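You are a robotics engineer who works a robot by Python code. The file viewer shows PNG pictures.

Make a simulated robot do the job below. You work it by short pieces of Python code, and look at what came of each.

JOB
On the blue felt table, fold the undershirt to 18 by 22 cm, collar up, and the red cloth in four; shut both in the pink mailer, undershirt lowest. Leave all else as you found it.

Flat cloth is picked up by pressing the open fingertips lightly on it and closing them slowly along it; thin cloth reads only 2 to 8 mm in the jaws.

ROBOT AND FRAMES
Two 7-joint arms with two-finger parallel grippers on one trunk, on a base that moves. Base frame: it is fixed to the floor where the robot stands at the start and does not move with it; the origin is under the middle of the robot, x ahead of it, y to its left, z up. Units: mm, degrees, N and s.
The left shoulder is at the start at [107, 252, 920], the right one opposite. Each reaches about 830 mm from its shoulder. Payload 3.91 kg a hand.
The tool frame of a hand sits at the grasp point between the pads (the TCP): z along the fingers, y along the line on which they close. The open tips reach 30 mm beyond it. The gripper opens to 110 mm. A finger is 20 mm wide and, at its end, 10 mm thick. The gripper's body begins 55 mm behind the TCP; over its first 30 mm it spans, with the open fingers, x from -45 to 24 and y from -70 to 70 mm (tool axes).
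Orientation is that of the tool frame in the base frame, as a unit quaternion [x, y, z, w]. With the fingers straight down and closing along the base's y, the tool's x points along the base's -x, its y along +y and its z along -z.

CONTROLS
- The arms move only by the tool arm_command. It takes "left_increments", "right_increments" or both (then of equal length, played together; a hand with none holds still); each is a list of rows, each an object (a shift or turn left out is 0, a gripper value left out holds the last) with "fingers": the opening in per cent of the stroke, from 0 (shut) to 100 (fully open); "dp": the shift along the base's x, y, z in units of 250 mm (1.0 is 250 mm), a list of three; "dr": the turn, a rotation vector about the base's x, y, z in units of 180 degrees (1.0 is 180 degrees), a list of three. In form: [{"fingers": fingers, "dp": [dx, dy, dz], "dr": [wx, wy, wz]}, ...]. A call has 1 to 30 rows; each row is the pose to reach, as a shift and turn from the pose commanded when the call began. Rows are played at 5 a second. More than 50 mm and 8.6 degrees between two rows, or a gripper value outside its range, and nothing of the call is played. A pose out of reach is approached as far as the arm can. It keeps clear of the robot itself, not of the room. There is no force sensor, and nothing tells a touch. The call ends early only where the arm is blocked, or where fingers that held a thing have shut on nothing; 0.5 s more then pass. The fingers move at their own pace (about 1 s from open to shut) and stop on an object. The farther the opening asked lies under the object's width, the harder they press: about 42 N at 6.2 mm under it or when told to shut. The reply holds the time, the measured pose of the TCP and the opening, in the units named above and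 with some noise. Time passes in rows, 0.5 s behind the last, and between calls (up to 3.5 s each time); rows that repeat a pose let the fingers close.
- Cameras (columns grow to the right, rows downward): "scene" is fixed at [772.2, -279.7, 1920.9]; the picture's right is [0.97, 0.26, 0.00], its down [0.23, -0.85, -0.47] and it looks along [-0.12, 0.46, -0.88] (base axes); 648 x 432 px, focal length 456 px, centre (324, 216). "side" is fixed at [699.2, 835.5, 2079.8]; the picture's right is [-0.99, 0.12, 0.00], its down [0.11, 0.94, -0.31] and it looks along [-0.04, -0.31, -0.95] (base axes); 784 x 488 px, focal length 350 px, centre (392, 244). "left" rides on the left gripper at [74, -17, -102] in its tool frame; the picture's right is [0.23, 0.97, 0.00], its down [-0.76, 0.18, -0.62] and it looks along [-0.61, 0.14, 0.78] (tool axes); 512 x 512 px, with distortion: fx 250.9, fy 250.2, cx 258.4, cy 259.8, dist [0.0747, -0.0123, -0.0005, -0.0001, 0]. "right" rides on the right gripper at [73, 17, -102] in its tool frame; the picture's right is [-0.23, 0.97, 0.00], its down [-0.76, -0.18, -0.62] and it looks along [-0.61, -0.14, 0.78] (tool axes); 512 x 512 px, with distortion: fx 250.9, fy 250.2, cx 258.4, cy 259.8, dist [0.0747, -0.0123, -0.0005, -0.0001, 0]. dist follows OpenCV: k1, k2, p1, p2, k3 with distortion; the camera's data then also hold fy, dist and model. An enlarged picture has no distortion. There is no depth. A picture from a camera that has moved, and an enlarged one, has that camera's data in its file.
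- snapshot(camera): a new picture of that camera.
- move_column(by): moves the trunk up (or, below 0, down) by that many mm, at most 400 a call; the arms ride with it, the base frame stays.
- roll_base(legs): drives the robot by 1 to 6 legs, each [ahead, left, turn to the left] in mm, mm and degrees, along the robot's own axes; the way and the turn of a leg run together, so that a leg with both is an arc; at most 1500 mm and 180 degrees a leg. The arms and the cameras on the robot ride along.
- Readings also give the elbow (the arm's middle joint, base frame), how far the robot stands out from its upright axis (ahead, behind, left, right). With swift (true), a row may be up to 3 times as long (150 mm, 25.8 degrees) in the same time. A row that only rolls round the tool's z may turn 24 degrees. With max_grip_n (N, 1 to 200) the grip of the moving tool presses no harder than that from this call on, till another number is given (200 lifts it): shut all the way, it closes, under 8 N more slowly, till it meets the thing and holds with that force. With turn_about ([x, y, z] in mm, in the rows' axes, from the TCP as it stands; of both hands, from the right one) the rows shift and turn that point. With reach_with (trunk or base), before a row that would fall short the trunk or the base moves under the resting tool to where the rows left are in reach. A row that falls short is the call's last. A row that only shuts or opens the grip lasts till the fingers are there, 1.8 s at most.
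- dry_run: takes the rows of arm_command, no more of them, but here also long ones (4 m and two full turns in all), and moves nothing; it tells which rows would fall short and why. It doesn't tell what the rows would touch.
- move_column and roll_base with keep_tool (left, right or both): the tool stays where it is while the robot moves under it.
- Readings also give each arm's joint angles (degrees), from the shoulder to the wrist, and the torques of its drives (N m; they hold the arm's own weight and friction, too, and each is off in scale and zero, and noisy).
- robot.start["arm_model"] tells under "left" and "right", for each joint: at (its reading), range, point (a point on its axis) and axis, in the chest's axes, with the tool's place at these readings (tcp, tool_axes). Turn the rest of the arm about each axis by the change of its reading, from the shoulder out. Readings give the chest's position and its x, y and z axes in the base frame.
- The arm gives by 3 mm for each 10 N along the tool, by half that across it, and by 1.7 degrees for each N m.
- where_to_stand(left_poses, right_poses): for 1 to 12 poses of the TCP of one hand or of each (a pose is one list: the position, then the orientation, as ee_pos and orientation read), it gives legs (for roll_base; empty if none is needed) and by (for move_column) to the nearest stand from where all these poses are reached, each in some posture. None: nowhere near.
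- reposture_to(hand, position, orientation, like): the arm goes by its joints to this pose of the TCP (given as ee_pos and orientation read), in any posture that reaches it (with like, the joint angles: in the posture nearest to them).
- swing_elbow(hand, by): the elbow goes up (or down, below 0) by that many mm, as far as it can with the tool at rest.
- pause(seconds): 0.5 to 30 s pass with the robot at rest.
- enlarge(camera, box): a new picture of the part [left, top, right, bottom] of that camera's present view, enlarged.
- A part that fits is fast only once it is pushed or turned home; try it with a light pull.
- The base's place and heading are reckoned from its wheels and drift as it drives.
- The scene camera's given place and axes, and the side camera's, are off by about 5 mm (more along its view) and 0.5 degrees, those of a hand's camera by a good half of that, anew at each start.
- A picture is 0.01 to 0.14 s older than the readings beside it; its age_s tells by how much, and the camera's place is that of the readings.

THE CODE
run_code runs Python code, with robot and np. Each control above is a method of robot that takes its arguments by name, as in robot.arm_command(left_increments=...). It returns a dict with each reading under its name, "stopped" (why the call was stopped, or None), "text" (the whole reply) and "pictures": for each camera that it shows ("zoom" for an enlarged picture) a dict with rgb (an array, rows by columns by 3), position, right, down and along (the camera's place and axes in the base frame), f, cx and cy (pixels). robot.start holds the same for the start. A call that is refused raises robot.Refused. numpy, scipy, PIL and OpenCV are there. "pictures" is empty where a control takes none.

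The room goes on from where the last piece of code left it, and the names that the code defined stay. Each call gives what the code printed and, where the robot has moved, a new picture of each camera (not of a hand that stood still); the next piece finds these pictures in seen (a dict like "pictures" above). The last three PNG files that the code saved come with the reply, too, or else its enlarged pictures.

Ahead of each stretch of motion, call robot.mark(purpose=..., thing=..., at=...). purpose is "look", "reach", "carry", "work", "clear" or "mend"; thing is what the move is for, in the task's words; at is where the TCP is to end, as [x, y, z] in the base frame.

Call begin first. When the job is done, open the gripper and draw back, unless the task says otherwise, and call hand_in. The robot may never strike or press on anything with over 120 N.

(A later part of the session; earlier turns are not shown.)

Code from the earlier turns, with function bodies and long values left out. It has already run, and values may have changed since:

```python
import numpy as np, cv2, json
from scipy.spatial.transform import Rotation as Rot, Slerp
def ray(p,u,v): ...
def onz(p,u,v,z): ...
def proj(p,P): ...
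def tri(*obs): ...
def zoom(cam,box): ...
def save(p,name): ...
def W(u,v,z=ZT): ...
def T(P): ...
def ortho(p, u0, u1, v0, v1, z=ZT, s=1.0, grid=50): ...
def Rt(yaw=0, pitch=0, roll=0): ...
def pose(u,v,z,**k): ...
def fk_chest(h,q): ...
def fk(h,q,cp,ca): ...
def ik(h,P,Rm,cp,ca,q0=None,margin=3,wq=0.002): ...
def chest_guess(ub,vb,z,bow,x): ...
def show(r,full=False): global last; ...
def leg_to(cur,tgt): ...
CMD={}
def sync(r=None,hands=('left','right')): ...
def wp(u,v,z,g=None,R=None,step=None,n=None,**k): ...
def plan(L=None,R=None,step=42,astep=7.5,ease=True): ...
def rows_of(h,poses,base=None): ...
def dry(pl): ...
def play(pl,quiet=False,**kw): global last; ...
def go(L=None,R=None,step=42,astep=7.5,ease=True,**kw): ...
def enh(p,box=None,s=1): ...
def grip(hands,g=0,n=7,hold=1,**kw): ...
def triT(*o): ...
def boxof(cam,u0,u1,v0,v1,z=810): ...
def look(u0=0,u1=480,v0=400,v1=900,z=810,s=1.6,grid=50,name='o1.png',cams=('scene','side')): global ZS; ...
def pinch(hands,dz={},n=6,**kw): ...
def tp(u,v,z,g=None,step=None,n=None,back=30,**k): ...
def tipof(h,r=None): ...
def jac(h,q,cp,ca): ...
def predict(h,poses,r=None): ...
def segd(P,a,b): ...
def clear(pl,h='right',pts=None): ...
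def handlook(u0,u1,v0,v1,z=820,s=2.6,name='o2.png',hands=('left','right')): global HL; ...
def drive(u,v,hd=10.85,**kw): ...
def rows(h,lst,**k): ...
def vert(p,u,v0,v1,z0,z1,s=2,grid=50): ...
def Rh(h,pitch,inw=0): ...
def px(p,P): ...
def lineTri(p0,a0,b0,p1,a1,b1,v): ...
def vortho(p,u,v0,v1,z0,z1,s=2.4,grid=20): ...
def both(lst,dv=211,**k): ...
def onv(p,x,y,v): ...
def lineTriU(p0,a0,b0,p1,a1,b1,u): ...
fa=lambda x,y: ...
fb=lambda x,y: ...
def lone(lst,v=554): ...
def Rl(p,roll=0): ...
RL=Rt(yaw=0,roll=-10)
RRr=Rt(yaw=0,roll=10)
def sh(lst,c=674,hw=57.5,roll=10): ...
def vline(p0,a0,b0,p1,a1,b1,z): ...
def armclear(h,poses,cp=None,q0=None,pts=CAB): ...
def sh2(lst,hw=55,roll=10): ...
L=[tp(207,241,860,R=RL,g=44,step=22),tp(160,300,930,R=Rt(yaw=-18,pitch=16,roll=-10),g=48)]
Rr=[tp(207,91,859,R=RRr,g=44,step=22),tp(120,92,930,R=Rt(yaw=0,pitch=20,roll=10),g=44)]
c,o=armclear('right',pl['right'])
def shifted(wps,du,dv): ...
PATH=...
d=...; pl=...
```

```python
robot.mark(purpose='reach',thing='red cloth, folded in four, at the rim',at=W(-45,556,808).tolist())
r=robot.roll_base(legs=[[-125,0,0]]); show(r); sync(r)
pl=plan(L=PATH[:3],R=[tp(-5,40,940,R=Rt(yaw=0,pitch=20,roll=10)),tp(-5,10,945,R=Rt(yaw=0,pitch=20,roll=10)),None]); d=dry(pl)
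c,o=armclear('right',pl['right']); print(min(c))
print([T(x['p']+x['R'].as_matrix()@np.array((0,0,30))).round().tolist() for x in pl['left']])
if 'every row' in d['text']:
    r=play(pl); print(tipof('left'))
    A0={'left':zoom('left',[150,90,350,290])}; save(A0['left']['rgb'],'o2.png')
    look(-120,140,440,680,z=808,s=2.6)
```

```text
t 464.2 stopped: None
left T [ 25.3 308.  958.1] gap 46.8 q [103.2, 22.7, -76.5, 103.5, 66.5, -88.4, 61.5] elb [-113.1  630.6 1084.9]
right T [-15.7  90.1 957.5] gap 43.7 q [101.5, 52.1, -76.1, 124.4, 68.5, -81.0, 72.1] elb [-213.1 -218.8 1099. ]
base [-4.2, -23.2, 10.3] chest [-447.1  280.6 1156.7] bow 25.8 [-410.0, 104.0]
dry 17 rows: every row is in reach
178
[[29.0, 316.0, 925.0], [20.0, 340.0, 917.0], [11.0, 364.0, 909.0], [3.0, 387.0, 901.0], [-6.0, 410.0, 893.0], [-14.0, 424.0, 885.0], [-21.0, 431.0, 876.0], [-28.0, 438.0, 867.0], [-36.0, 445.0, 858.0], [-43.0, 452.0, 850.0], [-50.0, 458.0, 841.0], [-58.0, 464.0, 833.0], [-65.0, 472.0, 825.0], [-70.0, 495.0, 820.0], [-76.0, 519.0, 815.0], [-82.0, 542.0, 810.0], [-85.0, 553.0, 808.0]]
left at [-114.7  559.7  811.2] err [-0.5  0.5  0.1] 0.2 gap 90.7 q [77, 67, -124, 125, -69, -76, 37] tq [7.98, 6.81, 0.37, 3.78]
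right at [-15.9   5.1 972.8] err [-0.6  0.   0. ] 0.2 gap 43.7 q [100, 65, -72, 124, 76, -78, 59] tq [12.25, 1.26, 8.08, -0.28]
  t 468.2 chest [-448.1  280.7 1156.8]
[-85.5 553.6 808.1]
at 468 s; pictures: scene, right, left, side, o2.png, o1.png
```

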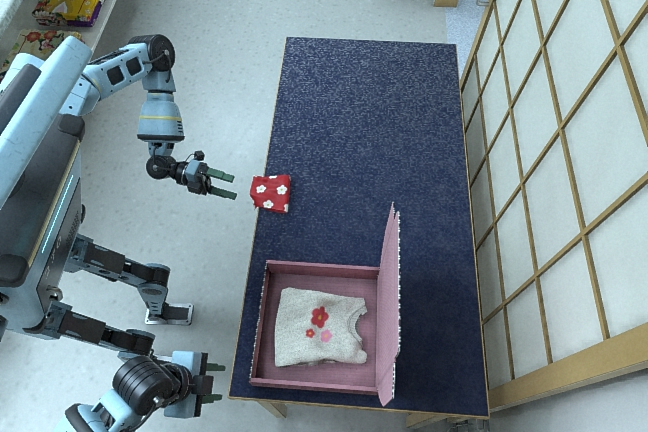

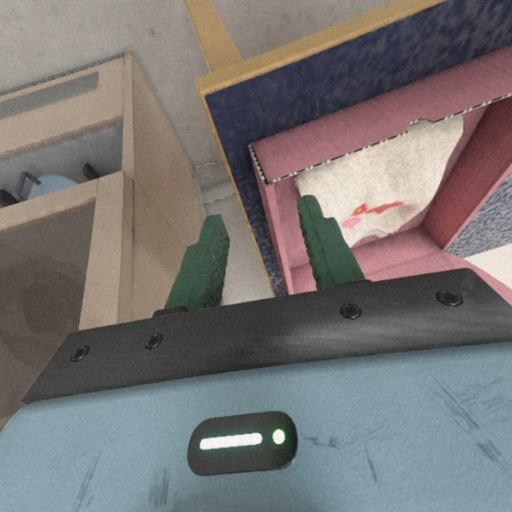

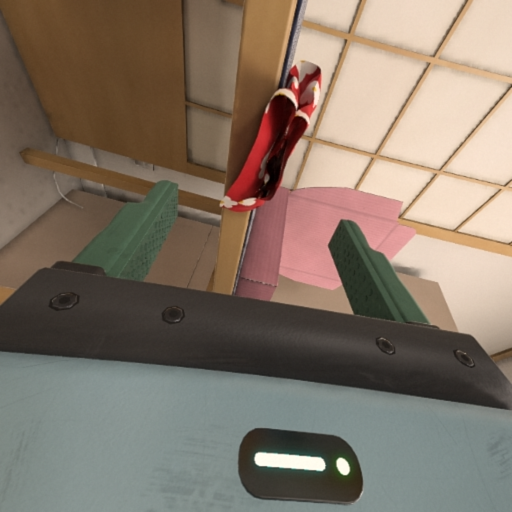

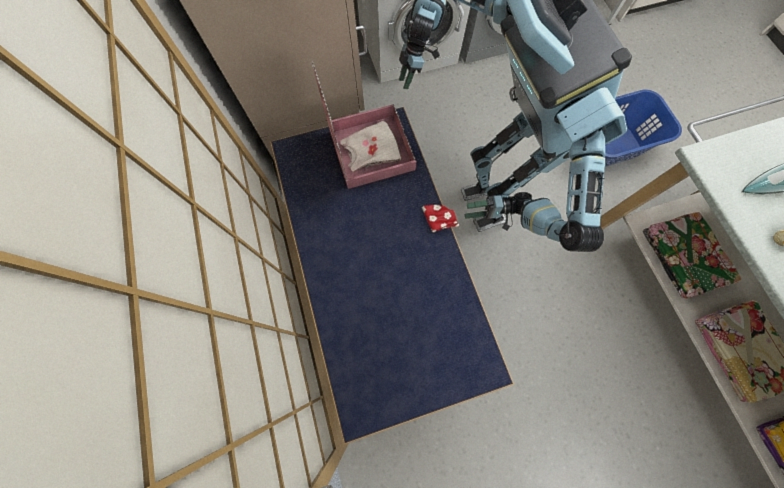

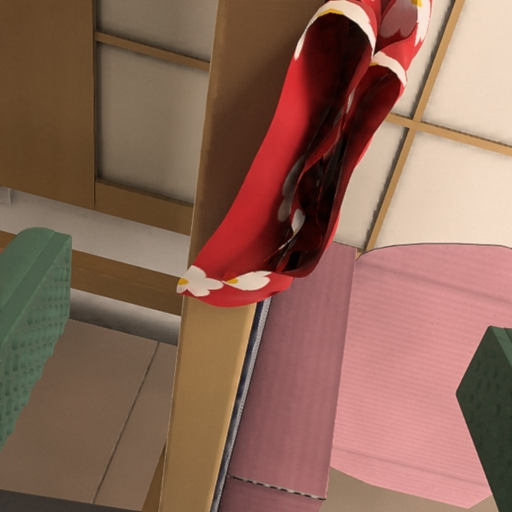

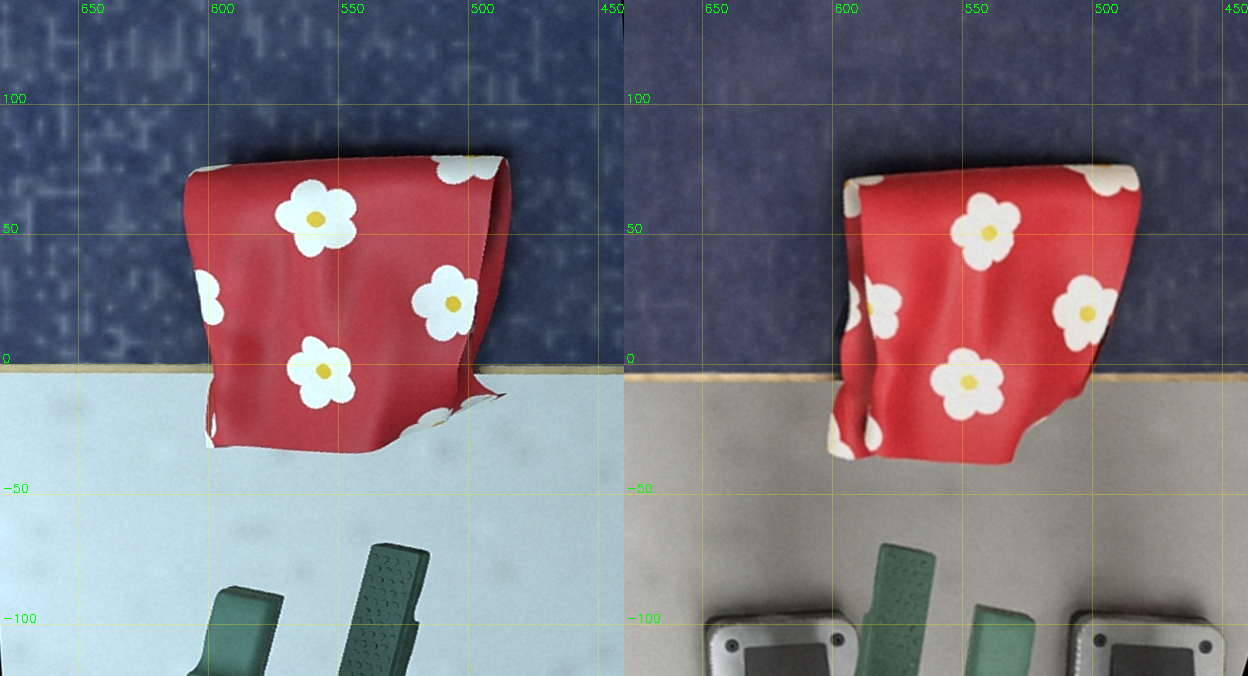

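```python
def oz(cam,u,v,z):
    q=proj(ZS[cam],W(u,v,z))[0]; return (ZS[cam],q[0],q[1])
def o2uv(x,y,u1,v1,s): return u1-y/s, v1-x/s
def triO(ps,pd,u1,v1,s,z,w):
    return triT(oz('scene',*o2uv(ps[0],ps[1],u1,v1,s),z),oz('side',*o2uv(pd[0]-w,pd[1],u1,v1,s),z))
print('lower tip',triO((401,547),(908,548),140,680,2.6,808,624))
print('upper tip',triO((252,591),(1005,608),140,680,2.6,808,624))
Rm=Rot.from_quat(last['left_orientation']).as_matrix(); p=np.array(last['left_ee_pos'])
print('told',T(p+Rm@np.array([0,45.3,30])),T(p+Rm@np.array([0,-45.3,30])),T(p+Rm@np.array([0,55,30])),T(p+Rm@np.array([0,-55,30])))
print('top flower',triO((323,371),(968,382),140,680,2.6,808,624),'top flower far',triO((315,219),(989,233),140,680,2.6,808,624))
def onu(p,x,y,u):
    o,d=ray(p,x,y); o2=T(o); d2=(T(o+d*1000)-o2)/1000; return (o2+d2*(u-o2[0])/d2[0]).round(1)
for n,xy in(('corner',(178,289)),('edge a',(225,220)),('edge b',(262,140)),('edge c',(295,55))):
    print(n,[onu(A0['left'],*xy,u).tolist() for u in(-25,-35,-45)])
```

```text
lower tip (array([-85.4, 554.6, 759. ]), [1.9, 1.9])
upper tip (array([-74.5, 551.7, 858.4]), [1.2, 1.2])
told [-80.8 552.6 853.1] [-90.1 554.6 763. ] [-79.8 552.4 862.8] [-91.1 554.8 753.4]
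top flower (array([ -2.6, 550.8, 816.9]), [1.6, 1.6]) top flower far (array([ 57.2, 546.8, 828.4]), [1.7, 1.7])
corner [[-25.0, 505.2, 772.4], [-35.0, 513.4, 774.2], [-45.0, 521.7, 776.0]]
edge a [[-25.0, 536.3, 784.6], [-35.0, 542.8, 785.7], [-45.0, 549.3, 786.8]]
edge b [[-25.0, 564.0, 791.1], [-35.0, 568.9, 791.9], [-45.0, 573.9, 792.6]]
edge c [[-25.0, 587.5, 795.3], [-35.0, 591.1, 795.8], [-45.0, 594.7, 796.3]]
at 468 s; pictures: none, as the robot has not moved
```

```python
R_=Rh('left',87,8)
pl=plan(L=[tp(-45,549,813,R=Rh('left',86,10),g=90,step=25),tp(-16,547,814,R=R_,g=88,step=14)],ease=False)
pl['left']+=rows('left',[(-14,547,814,78),(-14,547,813,62),(-14,547,811,46),(-14,547,809,30),(-14,547,808,16),(-14,547,807,5),(-14,547,807,0),(-14,547,807,0)],R=R_)
d=dry(pl)
if 'every row' in d['text']:
    r=play(pl); print(tipof('left'))
    a=zoom('left',[170,90,350,290]); save(a['rgb'],'o2.png')
    look(-120,140,440,680,z=808,s=2.6)
```

```text
dry 12 rows: every row is in reach
left at [-43.7 551.  808.6] err [ 0.  -0.2  0. ] 0.2 gap 2.1 q [78, 60, -116, 117, -61, -75, 37] tq [10.33, 6.28, 1.88, 3.42]
  t 470.7 chest [-448.1  280.7 1156.8]
[-14.  546.9 807. ]
at 471 s; pictures: scene, left, side, o2.png, o1.png
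```

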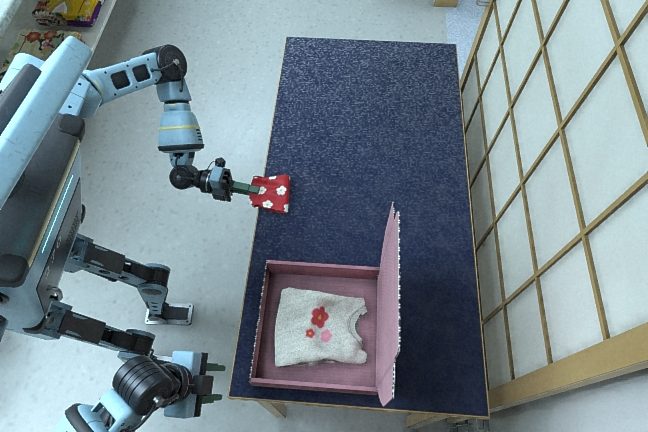

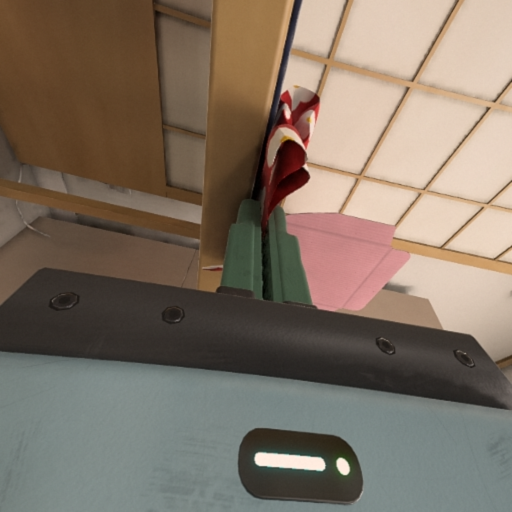

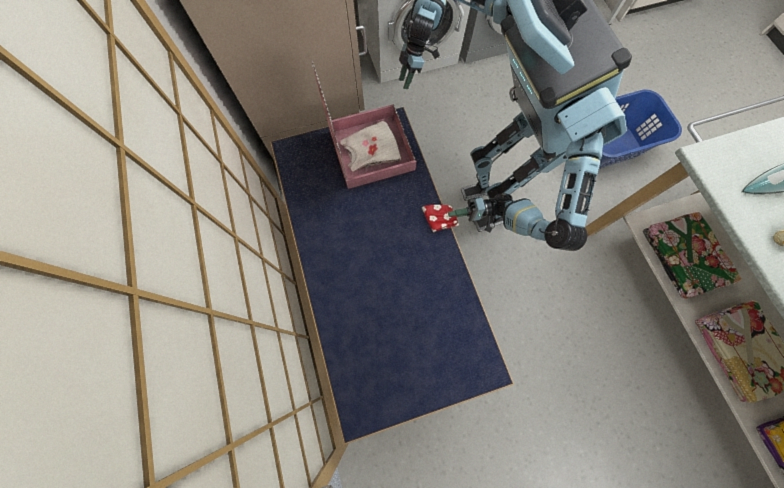

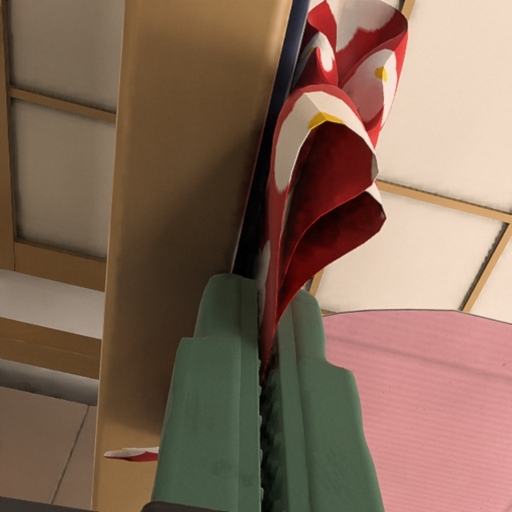

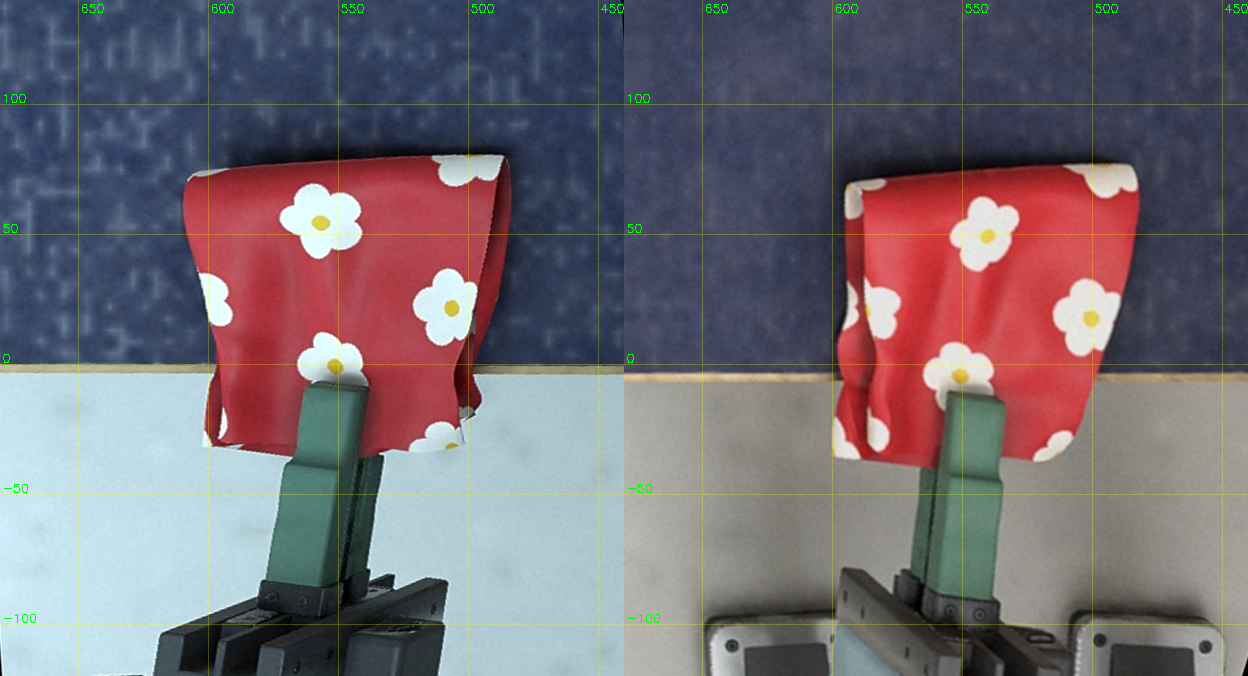

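```python
robot.mark(purpose='carry',thing='red cloth, onto the undershirt in the mailer',at=W(142,166,880).tolist())
pl=plan(L=[tp(-10,546,835,R=Rh('left',86,8),step=20),tp(40,500,895,R=Rh('left',76,8),step=32),tp(110,380,950,R=Rh('left',64,5),step=36),tp(160,200,950,R=Rh('left',58,0),step=36),tp(168,164,920,R=Rh('left',54,-2),step=28)]); d=dry(pl)
if 'every row' in d['text']:
    r=play(pl); print(tipof('left'))
    look(30,360,0,340,z=880,s=2.2,grid=20)
    a=zoom('left',[130,70,370,310]); save(a['rgb'],'o2.png')
```

```text
dry 17 rows: every row is in reach
left at [142.7 163.2 937.6] err [-1.  0.  0.] 0.2 gap 2.1 q [104, -9, -92, 66, 26, -78, -3] tq [20.64, -0.04, 4.24, 0.89]
  t 474.7 chest [-448.1  280.8 1156.7]
[166.9 163.9 919.9]
at 475 s; pictures: scene, left, side, o1.png, o2.png
```

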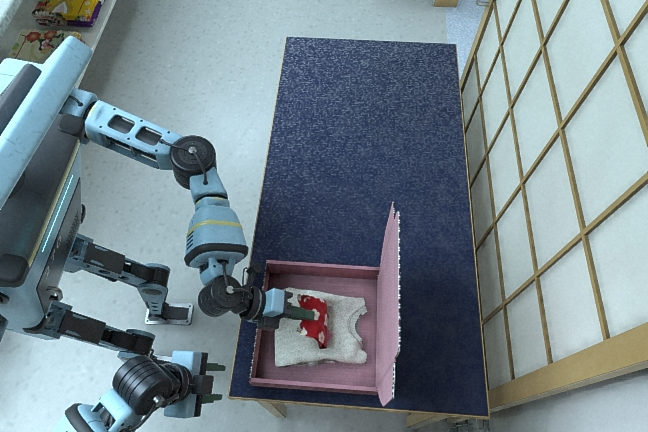

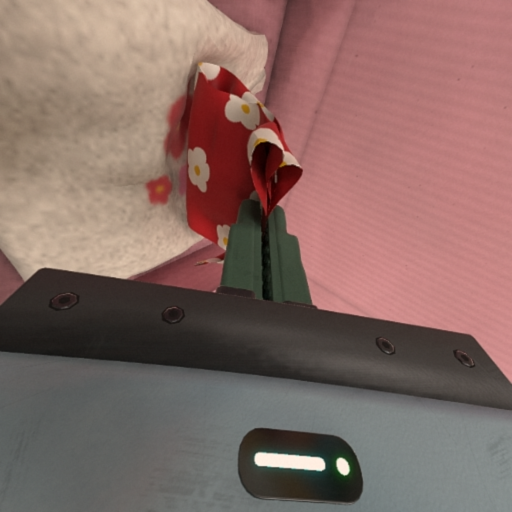

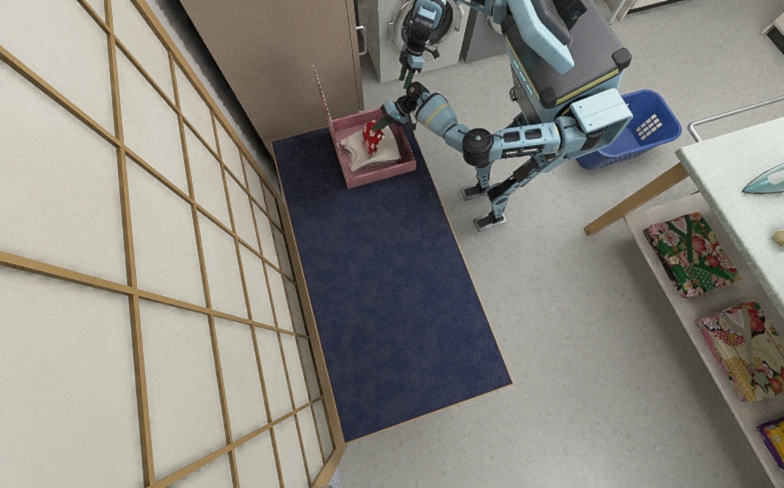

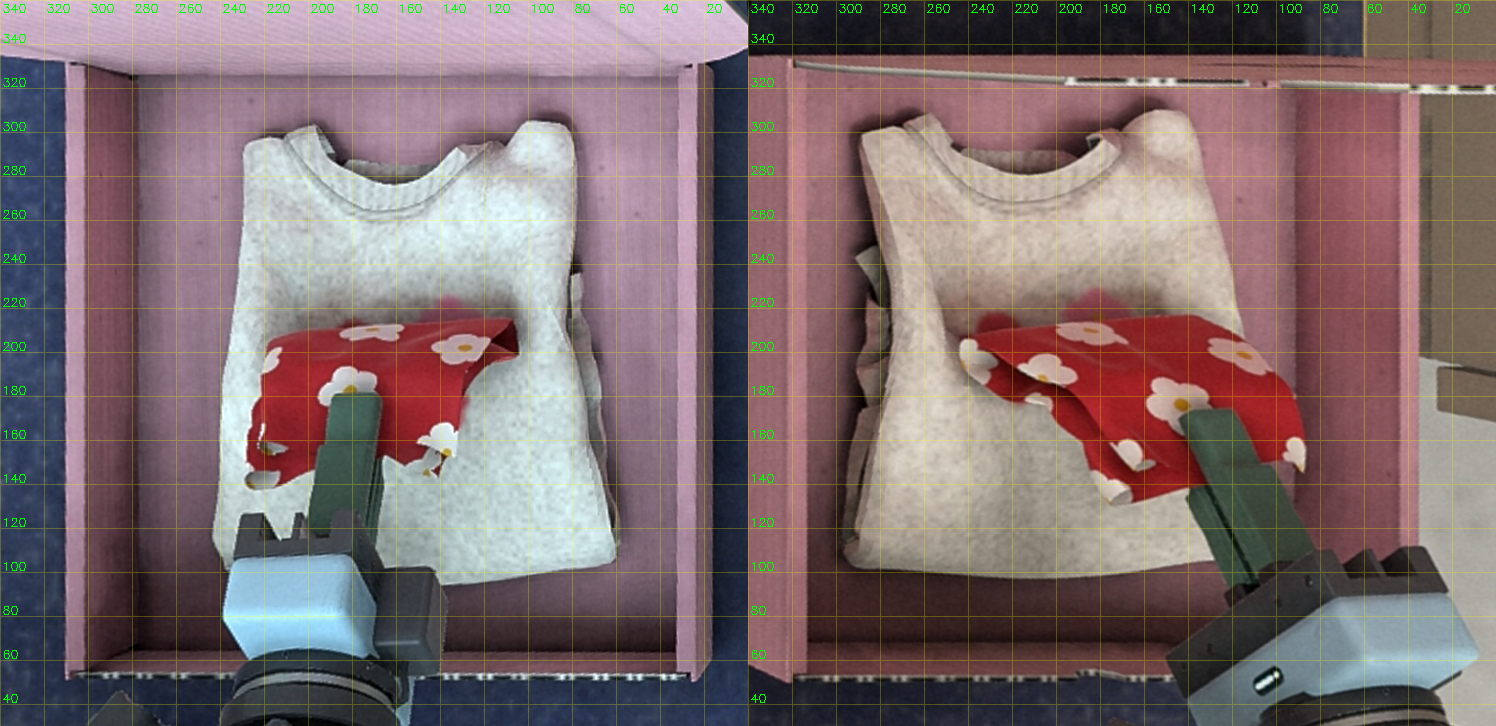

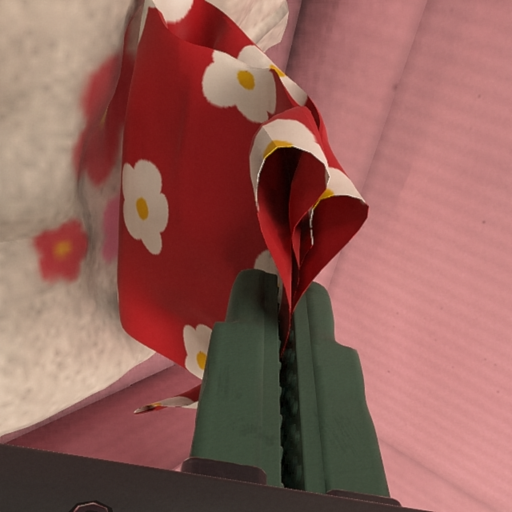

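```python
pl=plan(L=[tp(200,162,922,R=Rh('left',54,-2),step=22),tp(192,162,900,R=Rh('left',54,-2),step=16),tp(168,163,878,R=Rh('left',54,-2),step=16),tp(153,166,860,R=Rh('left',54,-2),step=12)]); d=dry(pl)
if 'every row' in d['text']:
    r=play(pl); print(tipof('left'))
    look(30,360,0,340,z=852,s=2.2,grid=20)
    a=zoom('left',[130,70,370,310]); save(a['rgb'],'o2.png')
```

```text
dry 8 rows: every row is in reach
left at [128.  165.6 877.7] err [-0.7  0.4  0.1] 0.2 gap 2.1 q [99, -9, -97, 66, 21, -76, 2] tq [20.58, -1.69, 3.84, 0.98]
  t 476.8 chest [-448.   280.7 1156.5]
[152.2 166.3 860.1]
at 477 s; pictures: scene, left, side, o1.png, o2.png
```

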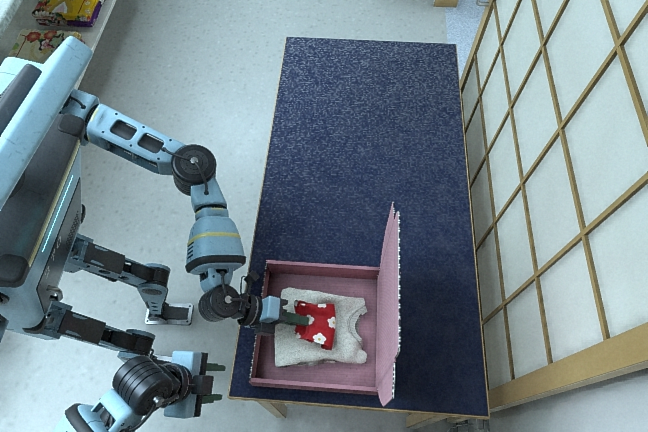

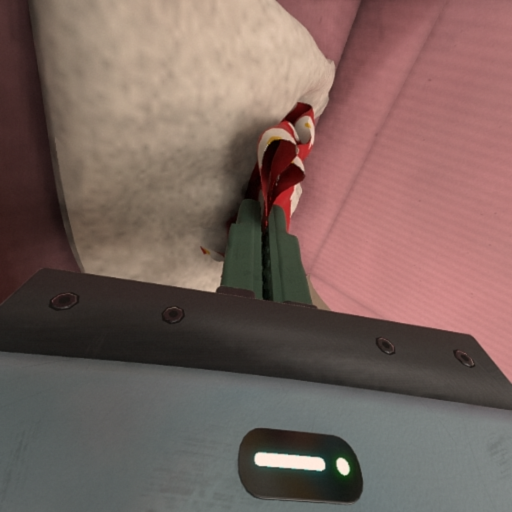

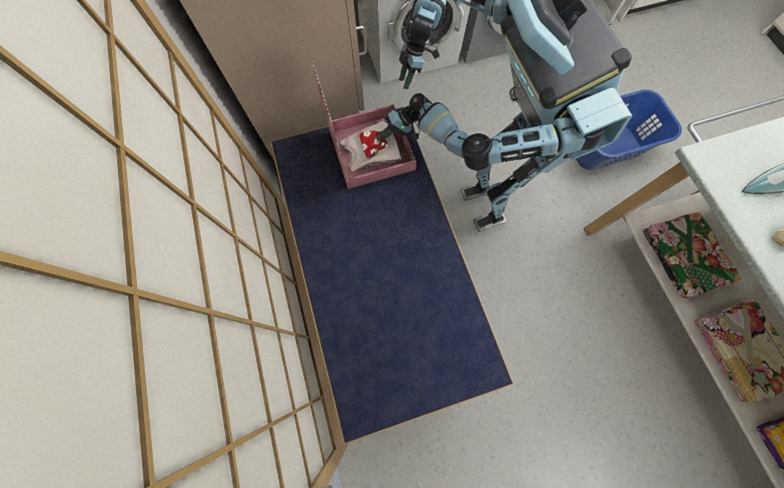

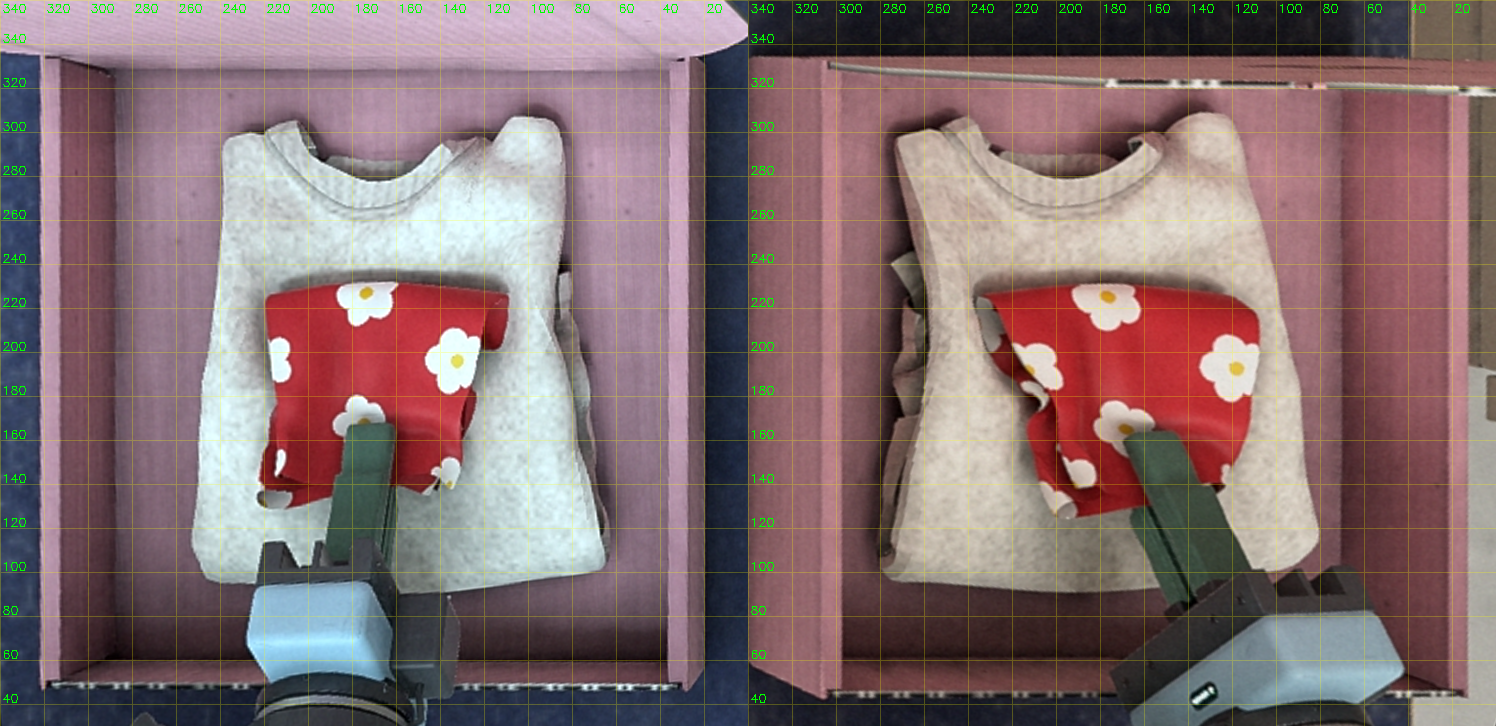

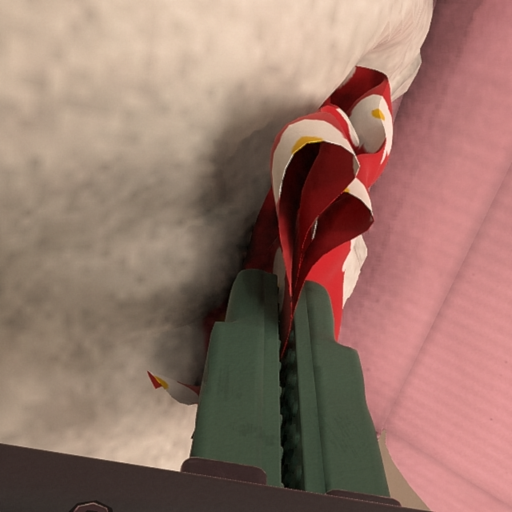

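```python
pl=plan(L=[tp(128,166,855,R=Rh('left',55,-2),step=10)]); d=dry(pl)
if 'every row' in d['text']:
    r=play(pl); print(tipof('left'))
    look(30,360,0,340,z=852,s=2.2,grid=20)
    a=zoom('left',[130,70,370,310]); save(a['rgb'],'o2.png')
```

```text
dry 4 rows: every row is in reach
left at [104.6 165.2 876.5] err [1.2 0.1 4.3] 0.8 gap 2.1 q [98, -8, -97, 72, 20, -80, 4] tq [13.04, -1.94, 1.43, 2.42]
  t 478.0 chest [-448.2  280.9 1156.5]
[128.9 166.  858.9]
at 478 s; pictures: scene, left, side, o1.png, o2.png
```

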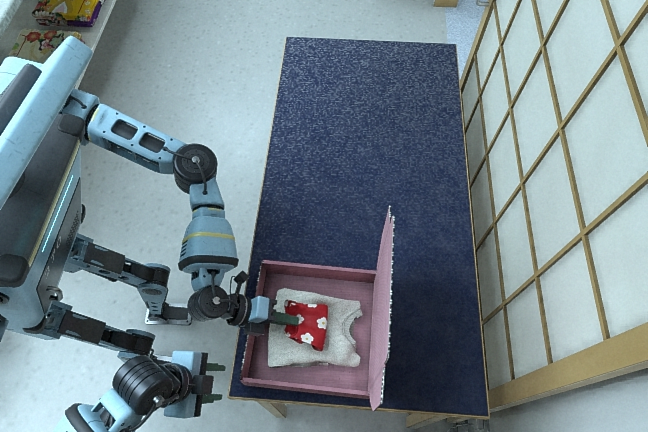

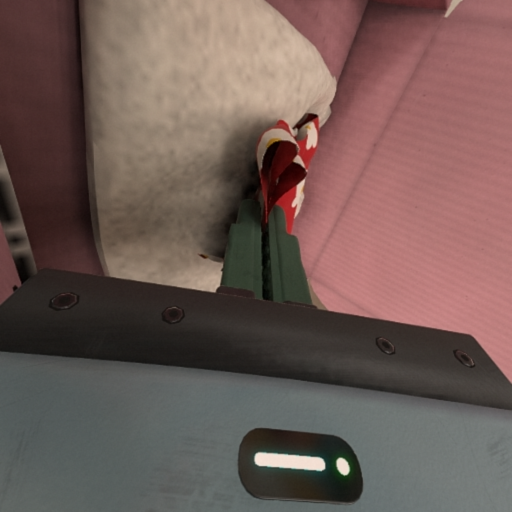

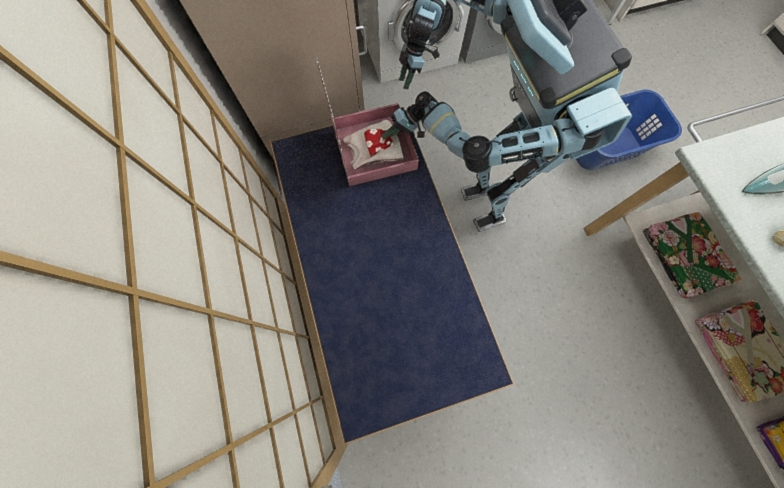

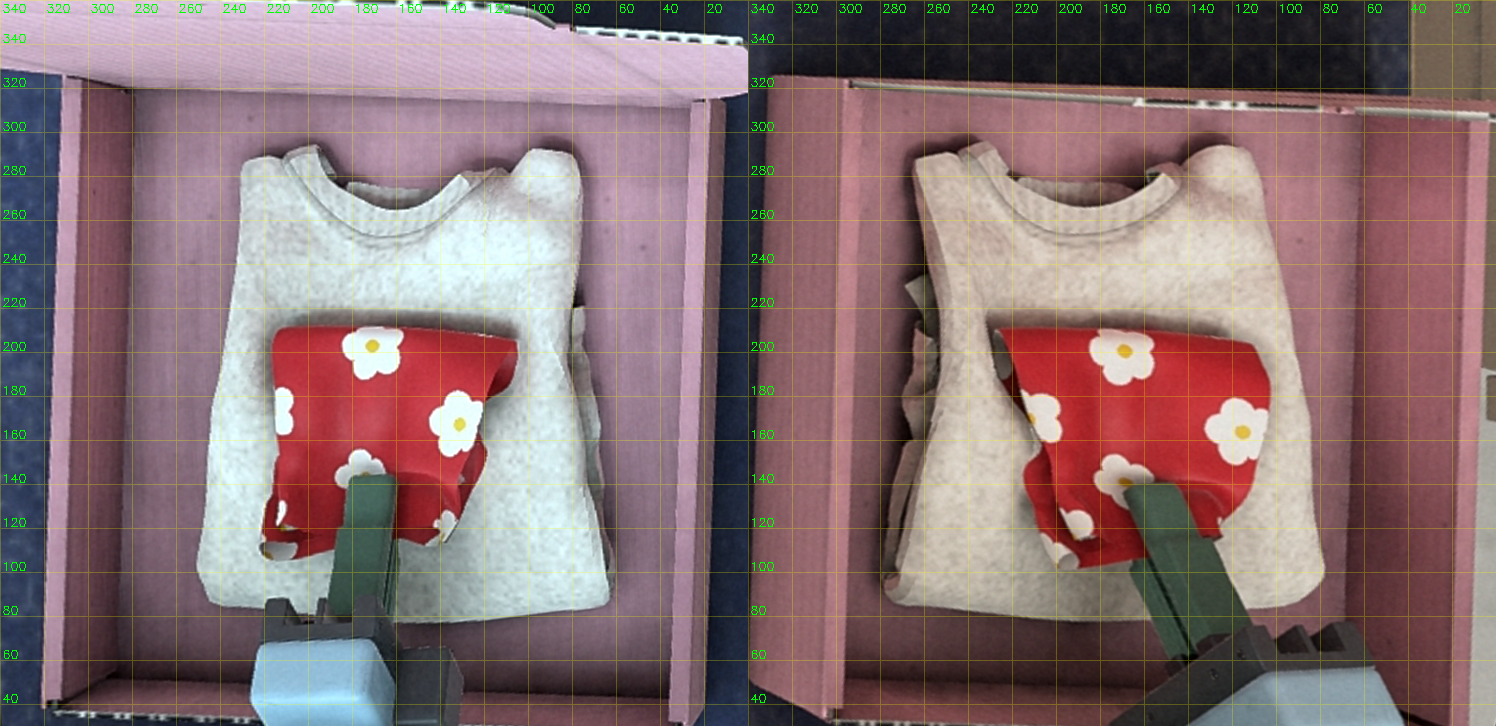

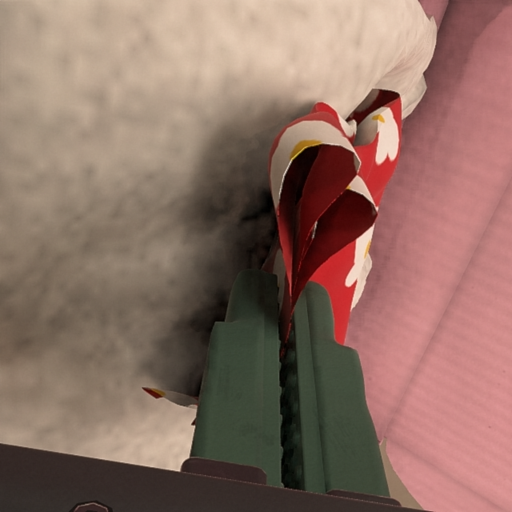

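```python
robot.mark(purpose='clear',thing='red cloth on the undershirt',at=W(75,166,935).tolist())
def corner(x): return T(x['p']+x['R'].as_matrix()@np.array([0,-66,-55])).round().tolist()
L=[tp(130,166,860,R=Rh('left',48,-2),g=0),tp(129,166,858,R=Rh('left',38,-2),g=0),tp(119,166,855,R=Rh('left',36,-2),g=0,step=8),
   tp(124,166,859,R=Rh('left',36,-2),g=16,n=2),tp(124,166,859,R=Rh('left',36,-2),g=16,n=1),tp(104,166,878,R=Rh('left',36,-2),g=20,step=12),tp(80,166,925,R=Rh('left',36,-2),g=22,step=25)]
pl=plan(L=L,ease=False)
for x in pl['left']:
    if 0<x['g']<13: x['g']=13
print([corner(x) for x in pl['left']]); d=dry(pl)
if 'every row' in d['text']:
    r=play(pl); print(tipof('left'))
    look(0,360,0,340,z=855,s=2.2,grid=20)
    handlook(0,360,0,340,z=855,s=2.2)
```

```text
[[23.0, 162.0, 868.0], [24.0, 162.0, 881.0], [19.0, 162.0, 885.0], [17.0, 162.0, 886.0], [19.0, 162.0, 888.0], [21.0, 162.0, 889.0], [17.0, 162.0, 893.0], [8.0, 162.0, 901.0], [-1.0, 162.0, 911.0], [-12.0, 162.0, 933.0], [-23.0, 162.0, 955.0]]
dry 11 rows: every row is in reach
left at [ 61.4 165.6 950.4] err [-1.   0.2  1.1] 0.2 gap 20.2 q [105, -6, -85, 80, 43, -91, -4] tq [20.04, -0.63, 5.1, 0.53]
  t 480.9 chest [-447.5  280.3 1155.7]
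[ 78.9 166.2 926.1]
at 481 s; pictures: scene, left, side, o1.png, o2.png
```

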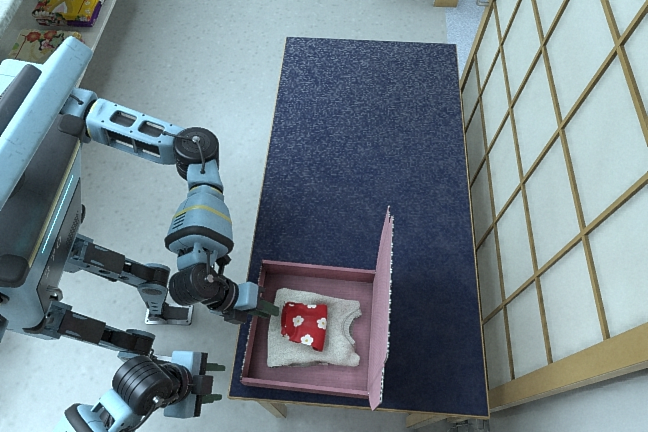

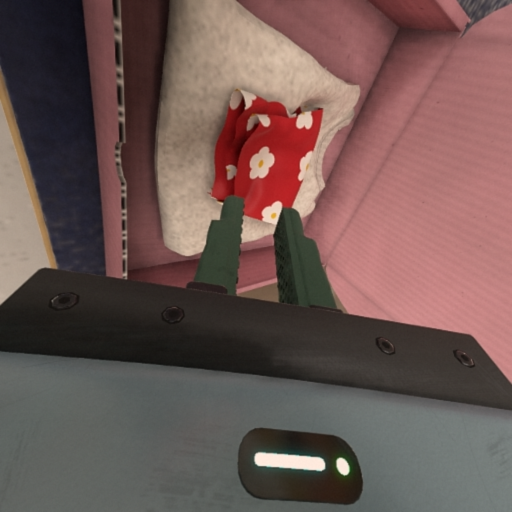

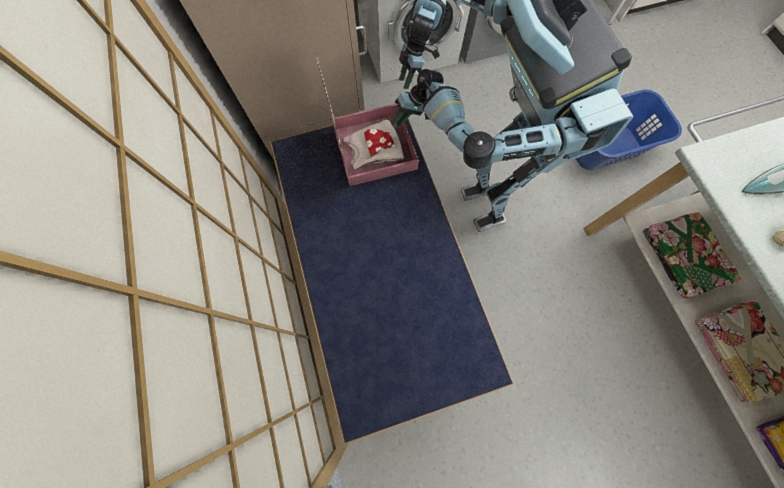

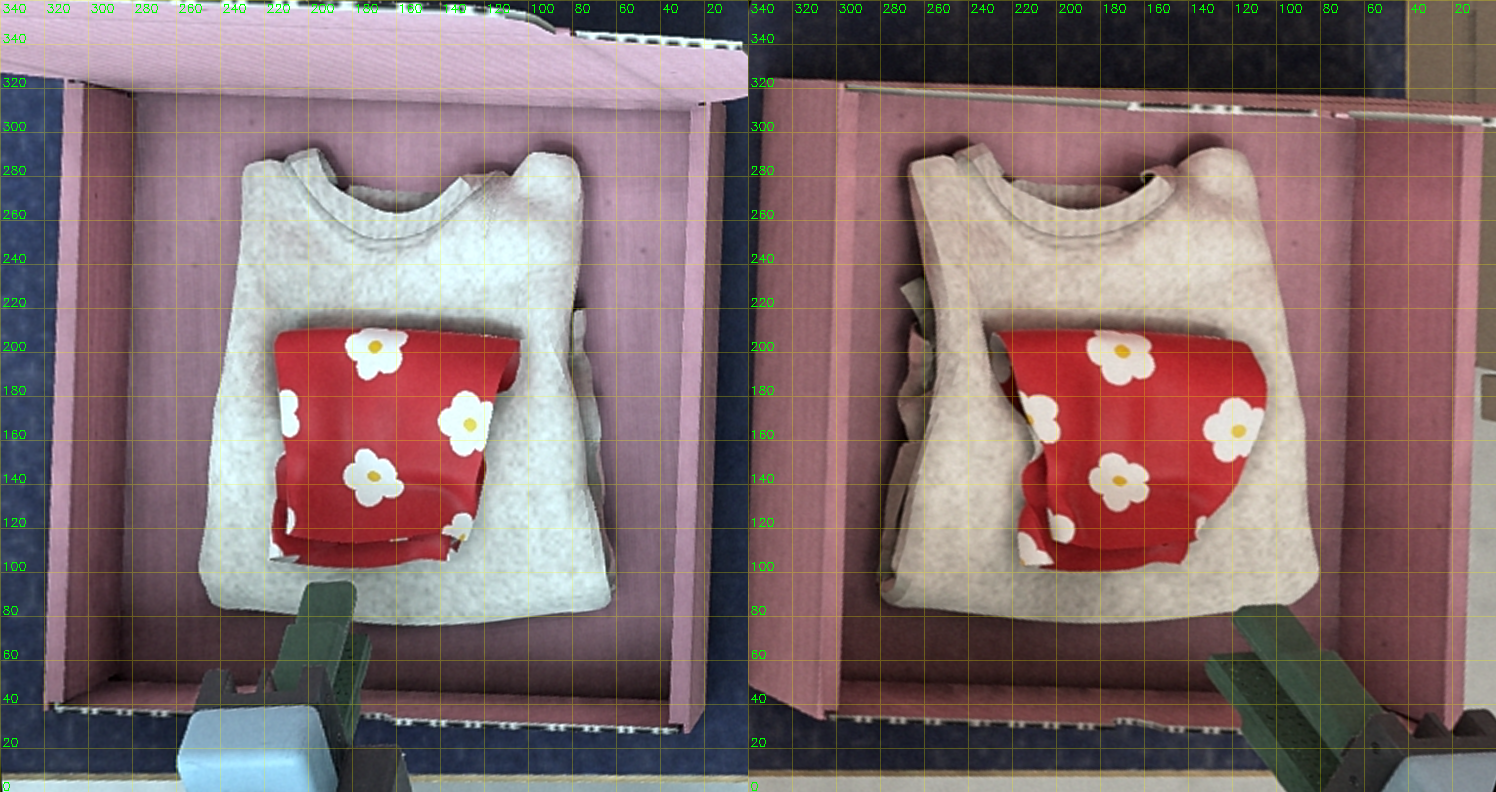

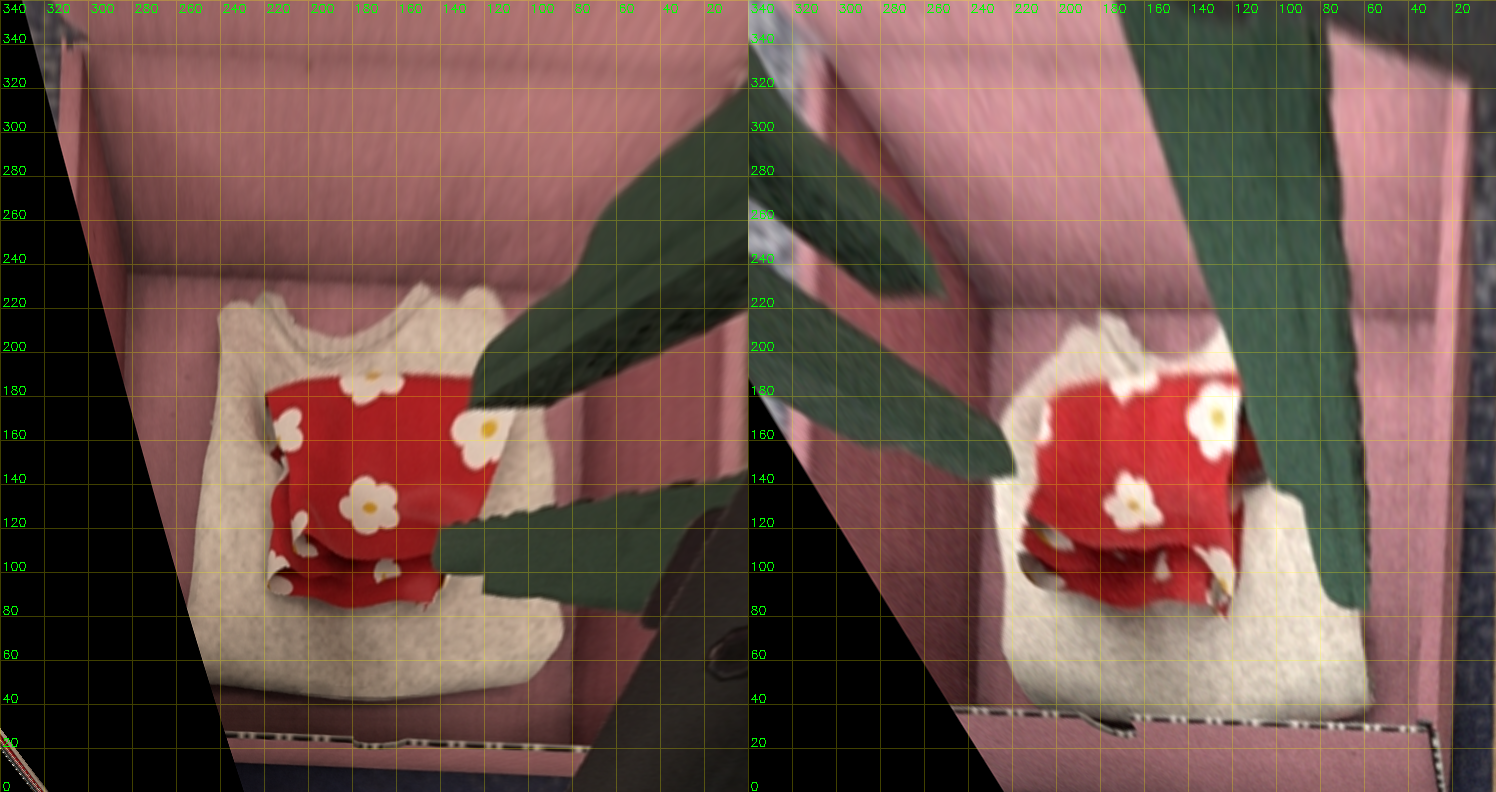

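```python
for n,a,b in(('f1',(375,347),(1122,351)),('f2',(374,477),(1119,481)),('f3',(470,425),(1239,431))):
    print(n,triO(a,b,360,340,2.2,855,748))
Z1=zoom('scene',[270,285,350,365]); Z2=zoom('side',[355,115,410,170]); save(np.hstack([Z1['rgb'],Z2['rgb'][:432]]),'o1.png')
Z3=zoom('right',[280,140,460,290]); Z4=zoom('left',[190,70,350,230]); save(np.hstack([Z3['rgb'],Z4['rgb']]),'o2.png')
```

```text
f1 (array([201.3, 169.7, 854.7]), [0.9, 0.9])
f2 (array([142.1, 170.5, 853.7]), [0.9, 0.9])
f3 (array([166.6, 124.2, 865.2]), [0.8, 0.8])
at 481 s; pictures: o1.png, o2.png
```

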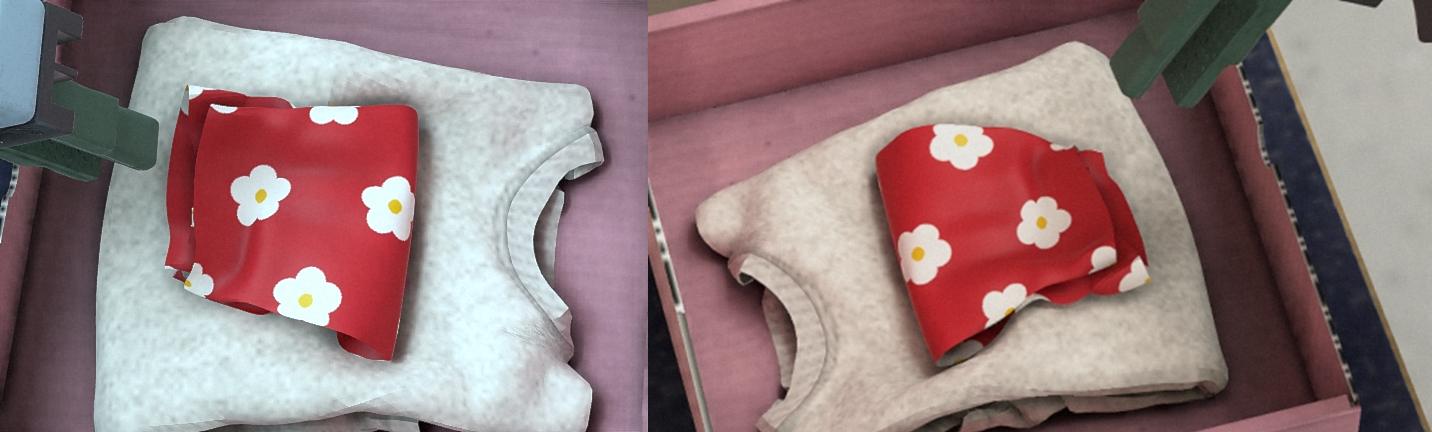

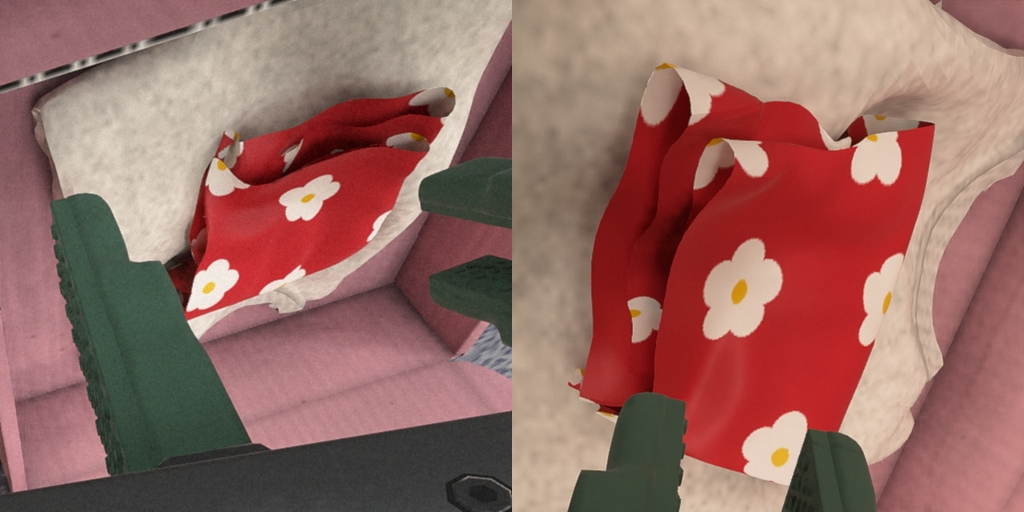

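```python
S1=zoom('scene',[340,195,430,305]); S2=zoom('scene',[335,315,425,420]); D1=zoom('side',[295,50,355,130]); D2=zoom('side',[310,110,375,195])
save(np.vstack([S1['rgb'],S2['rgb']]),'o1.png'); save(np.vstack([D1['rgb'],D2['rgb']]),'o2.png')
```

```text
at 481 s; pictures: o1.png, o2.png
```

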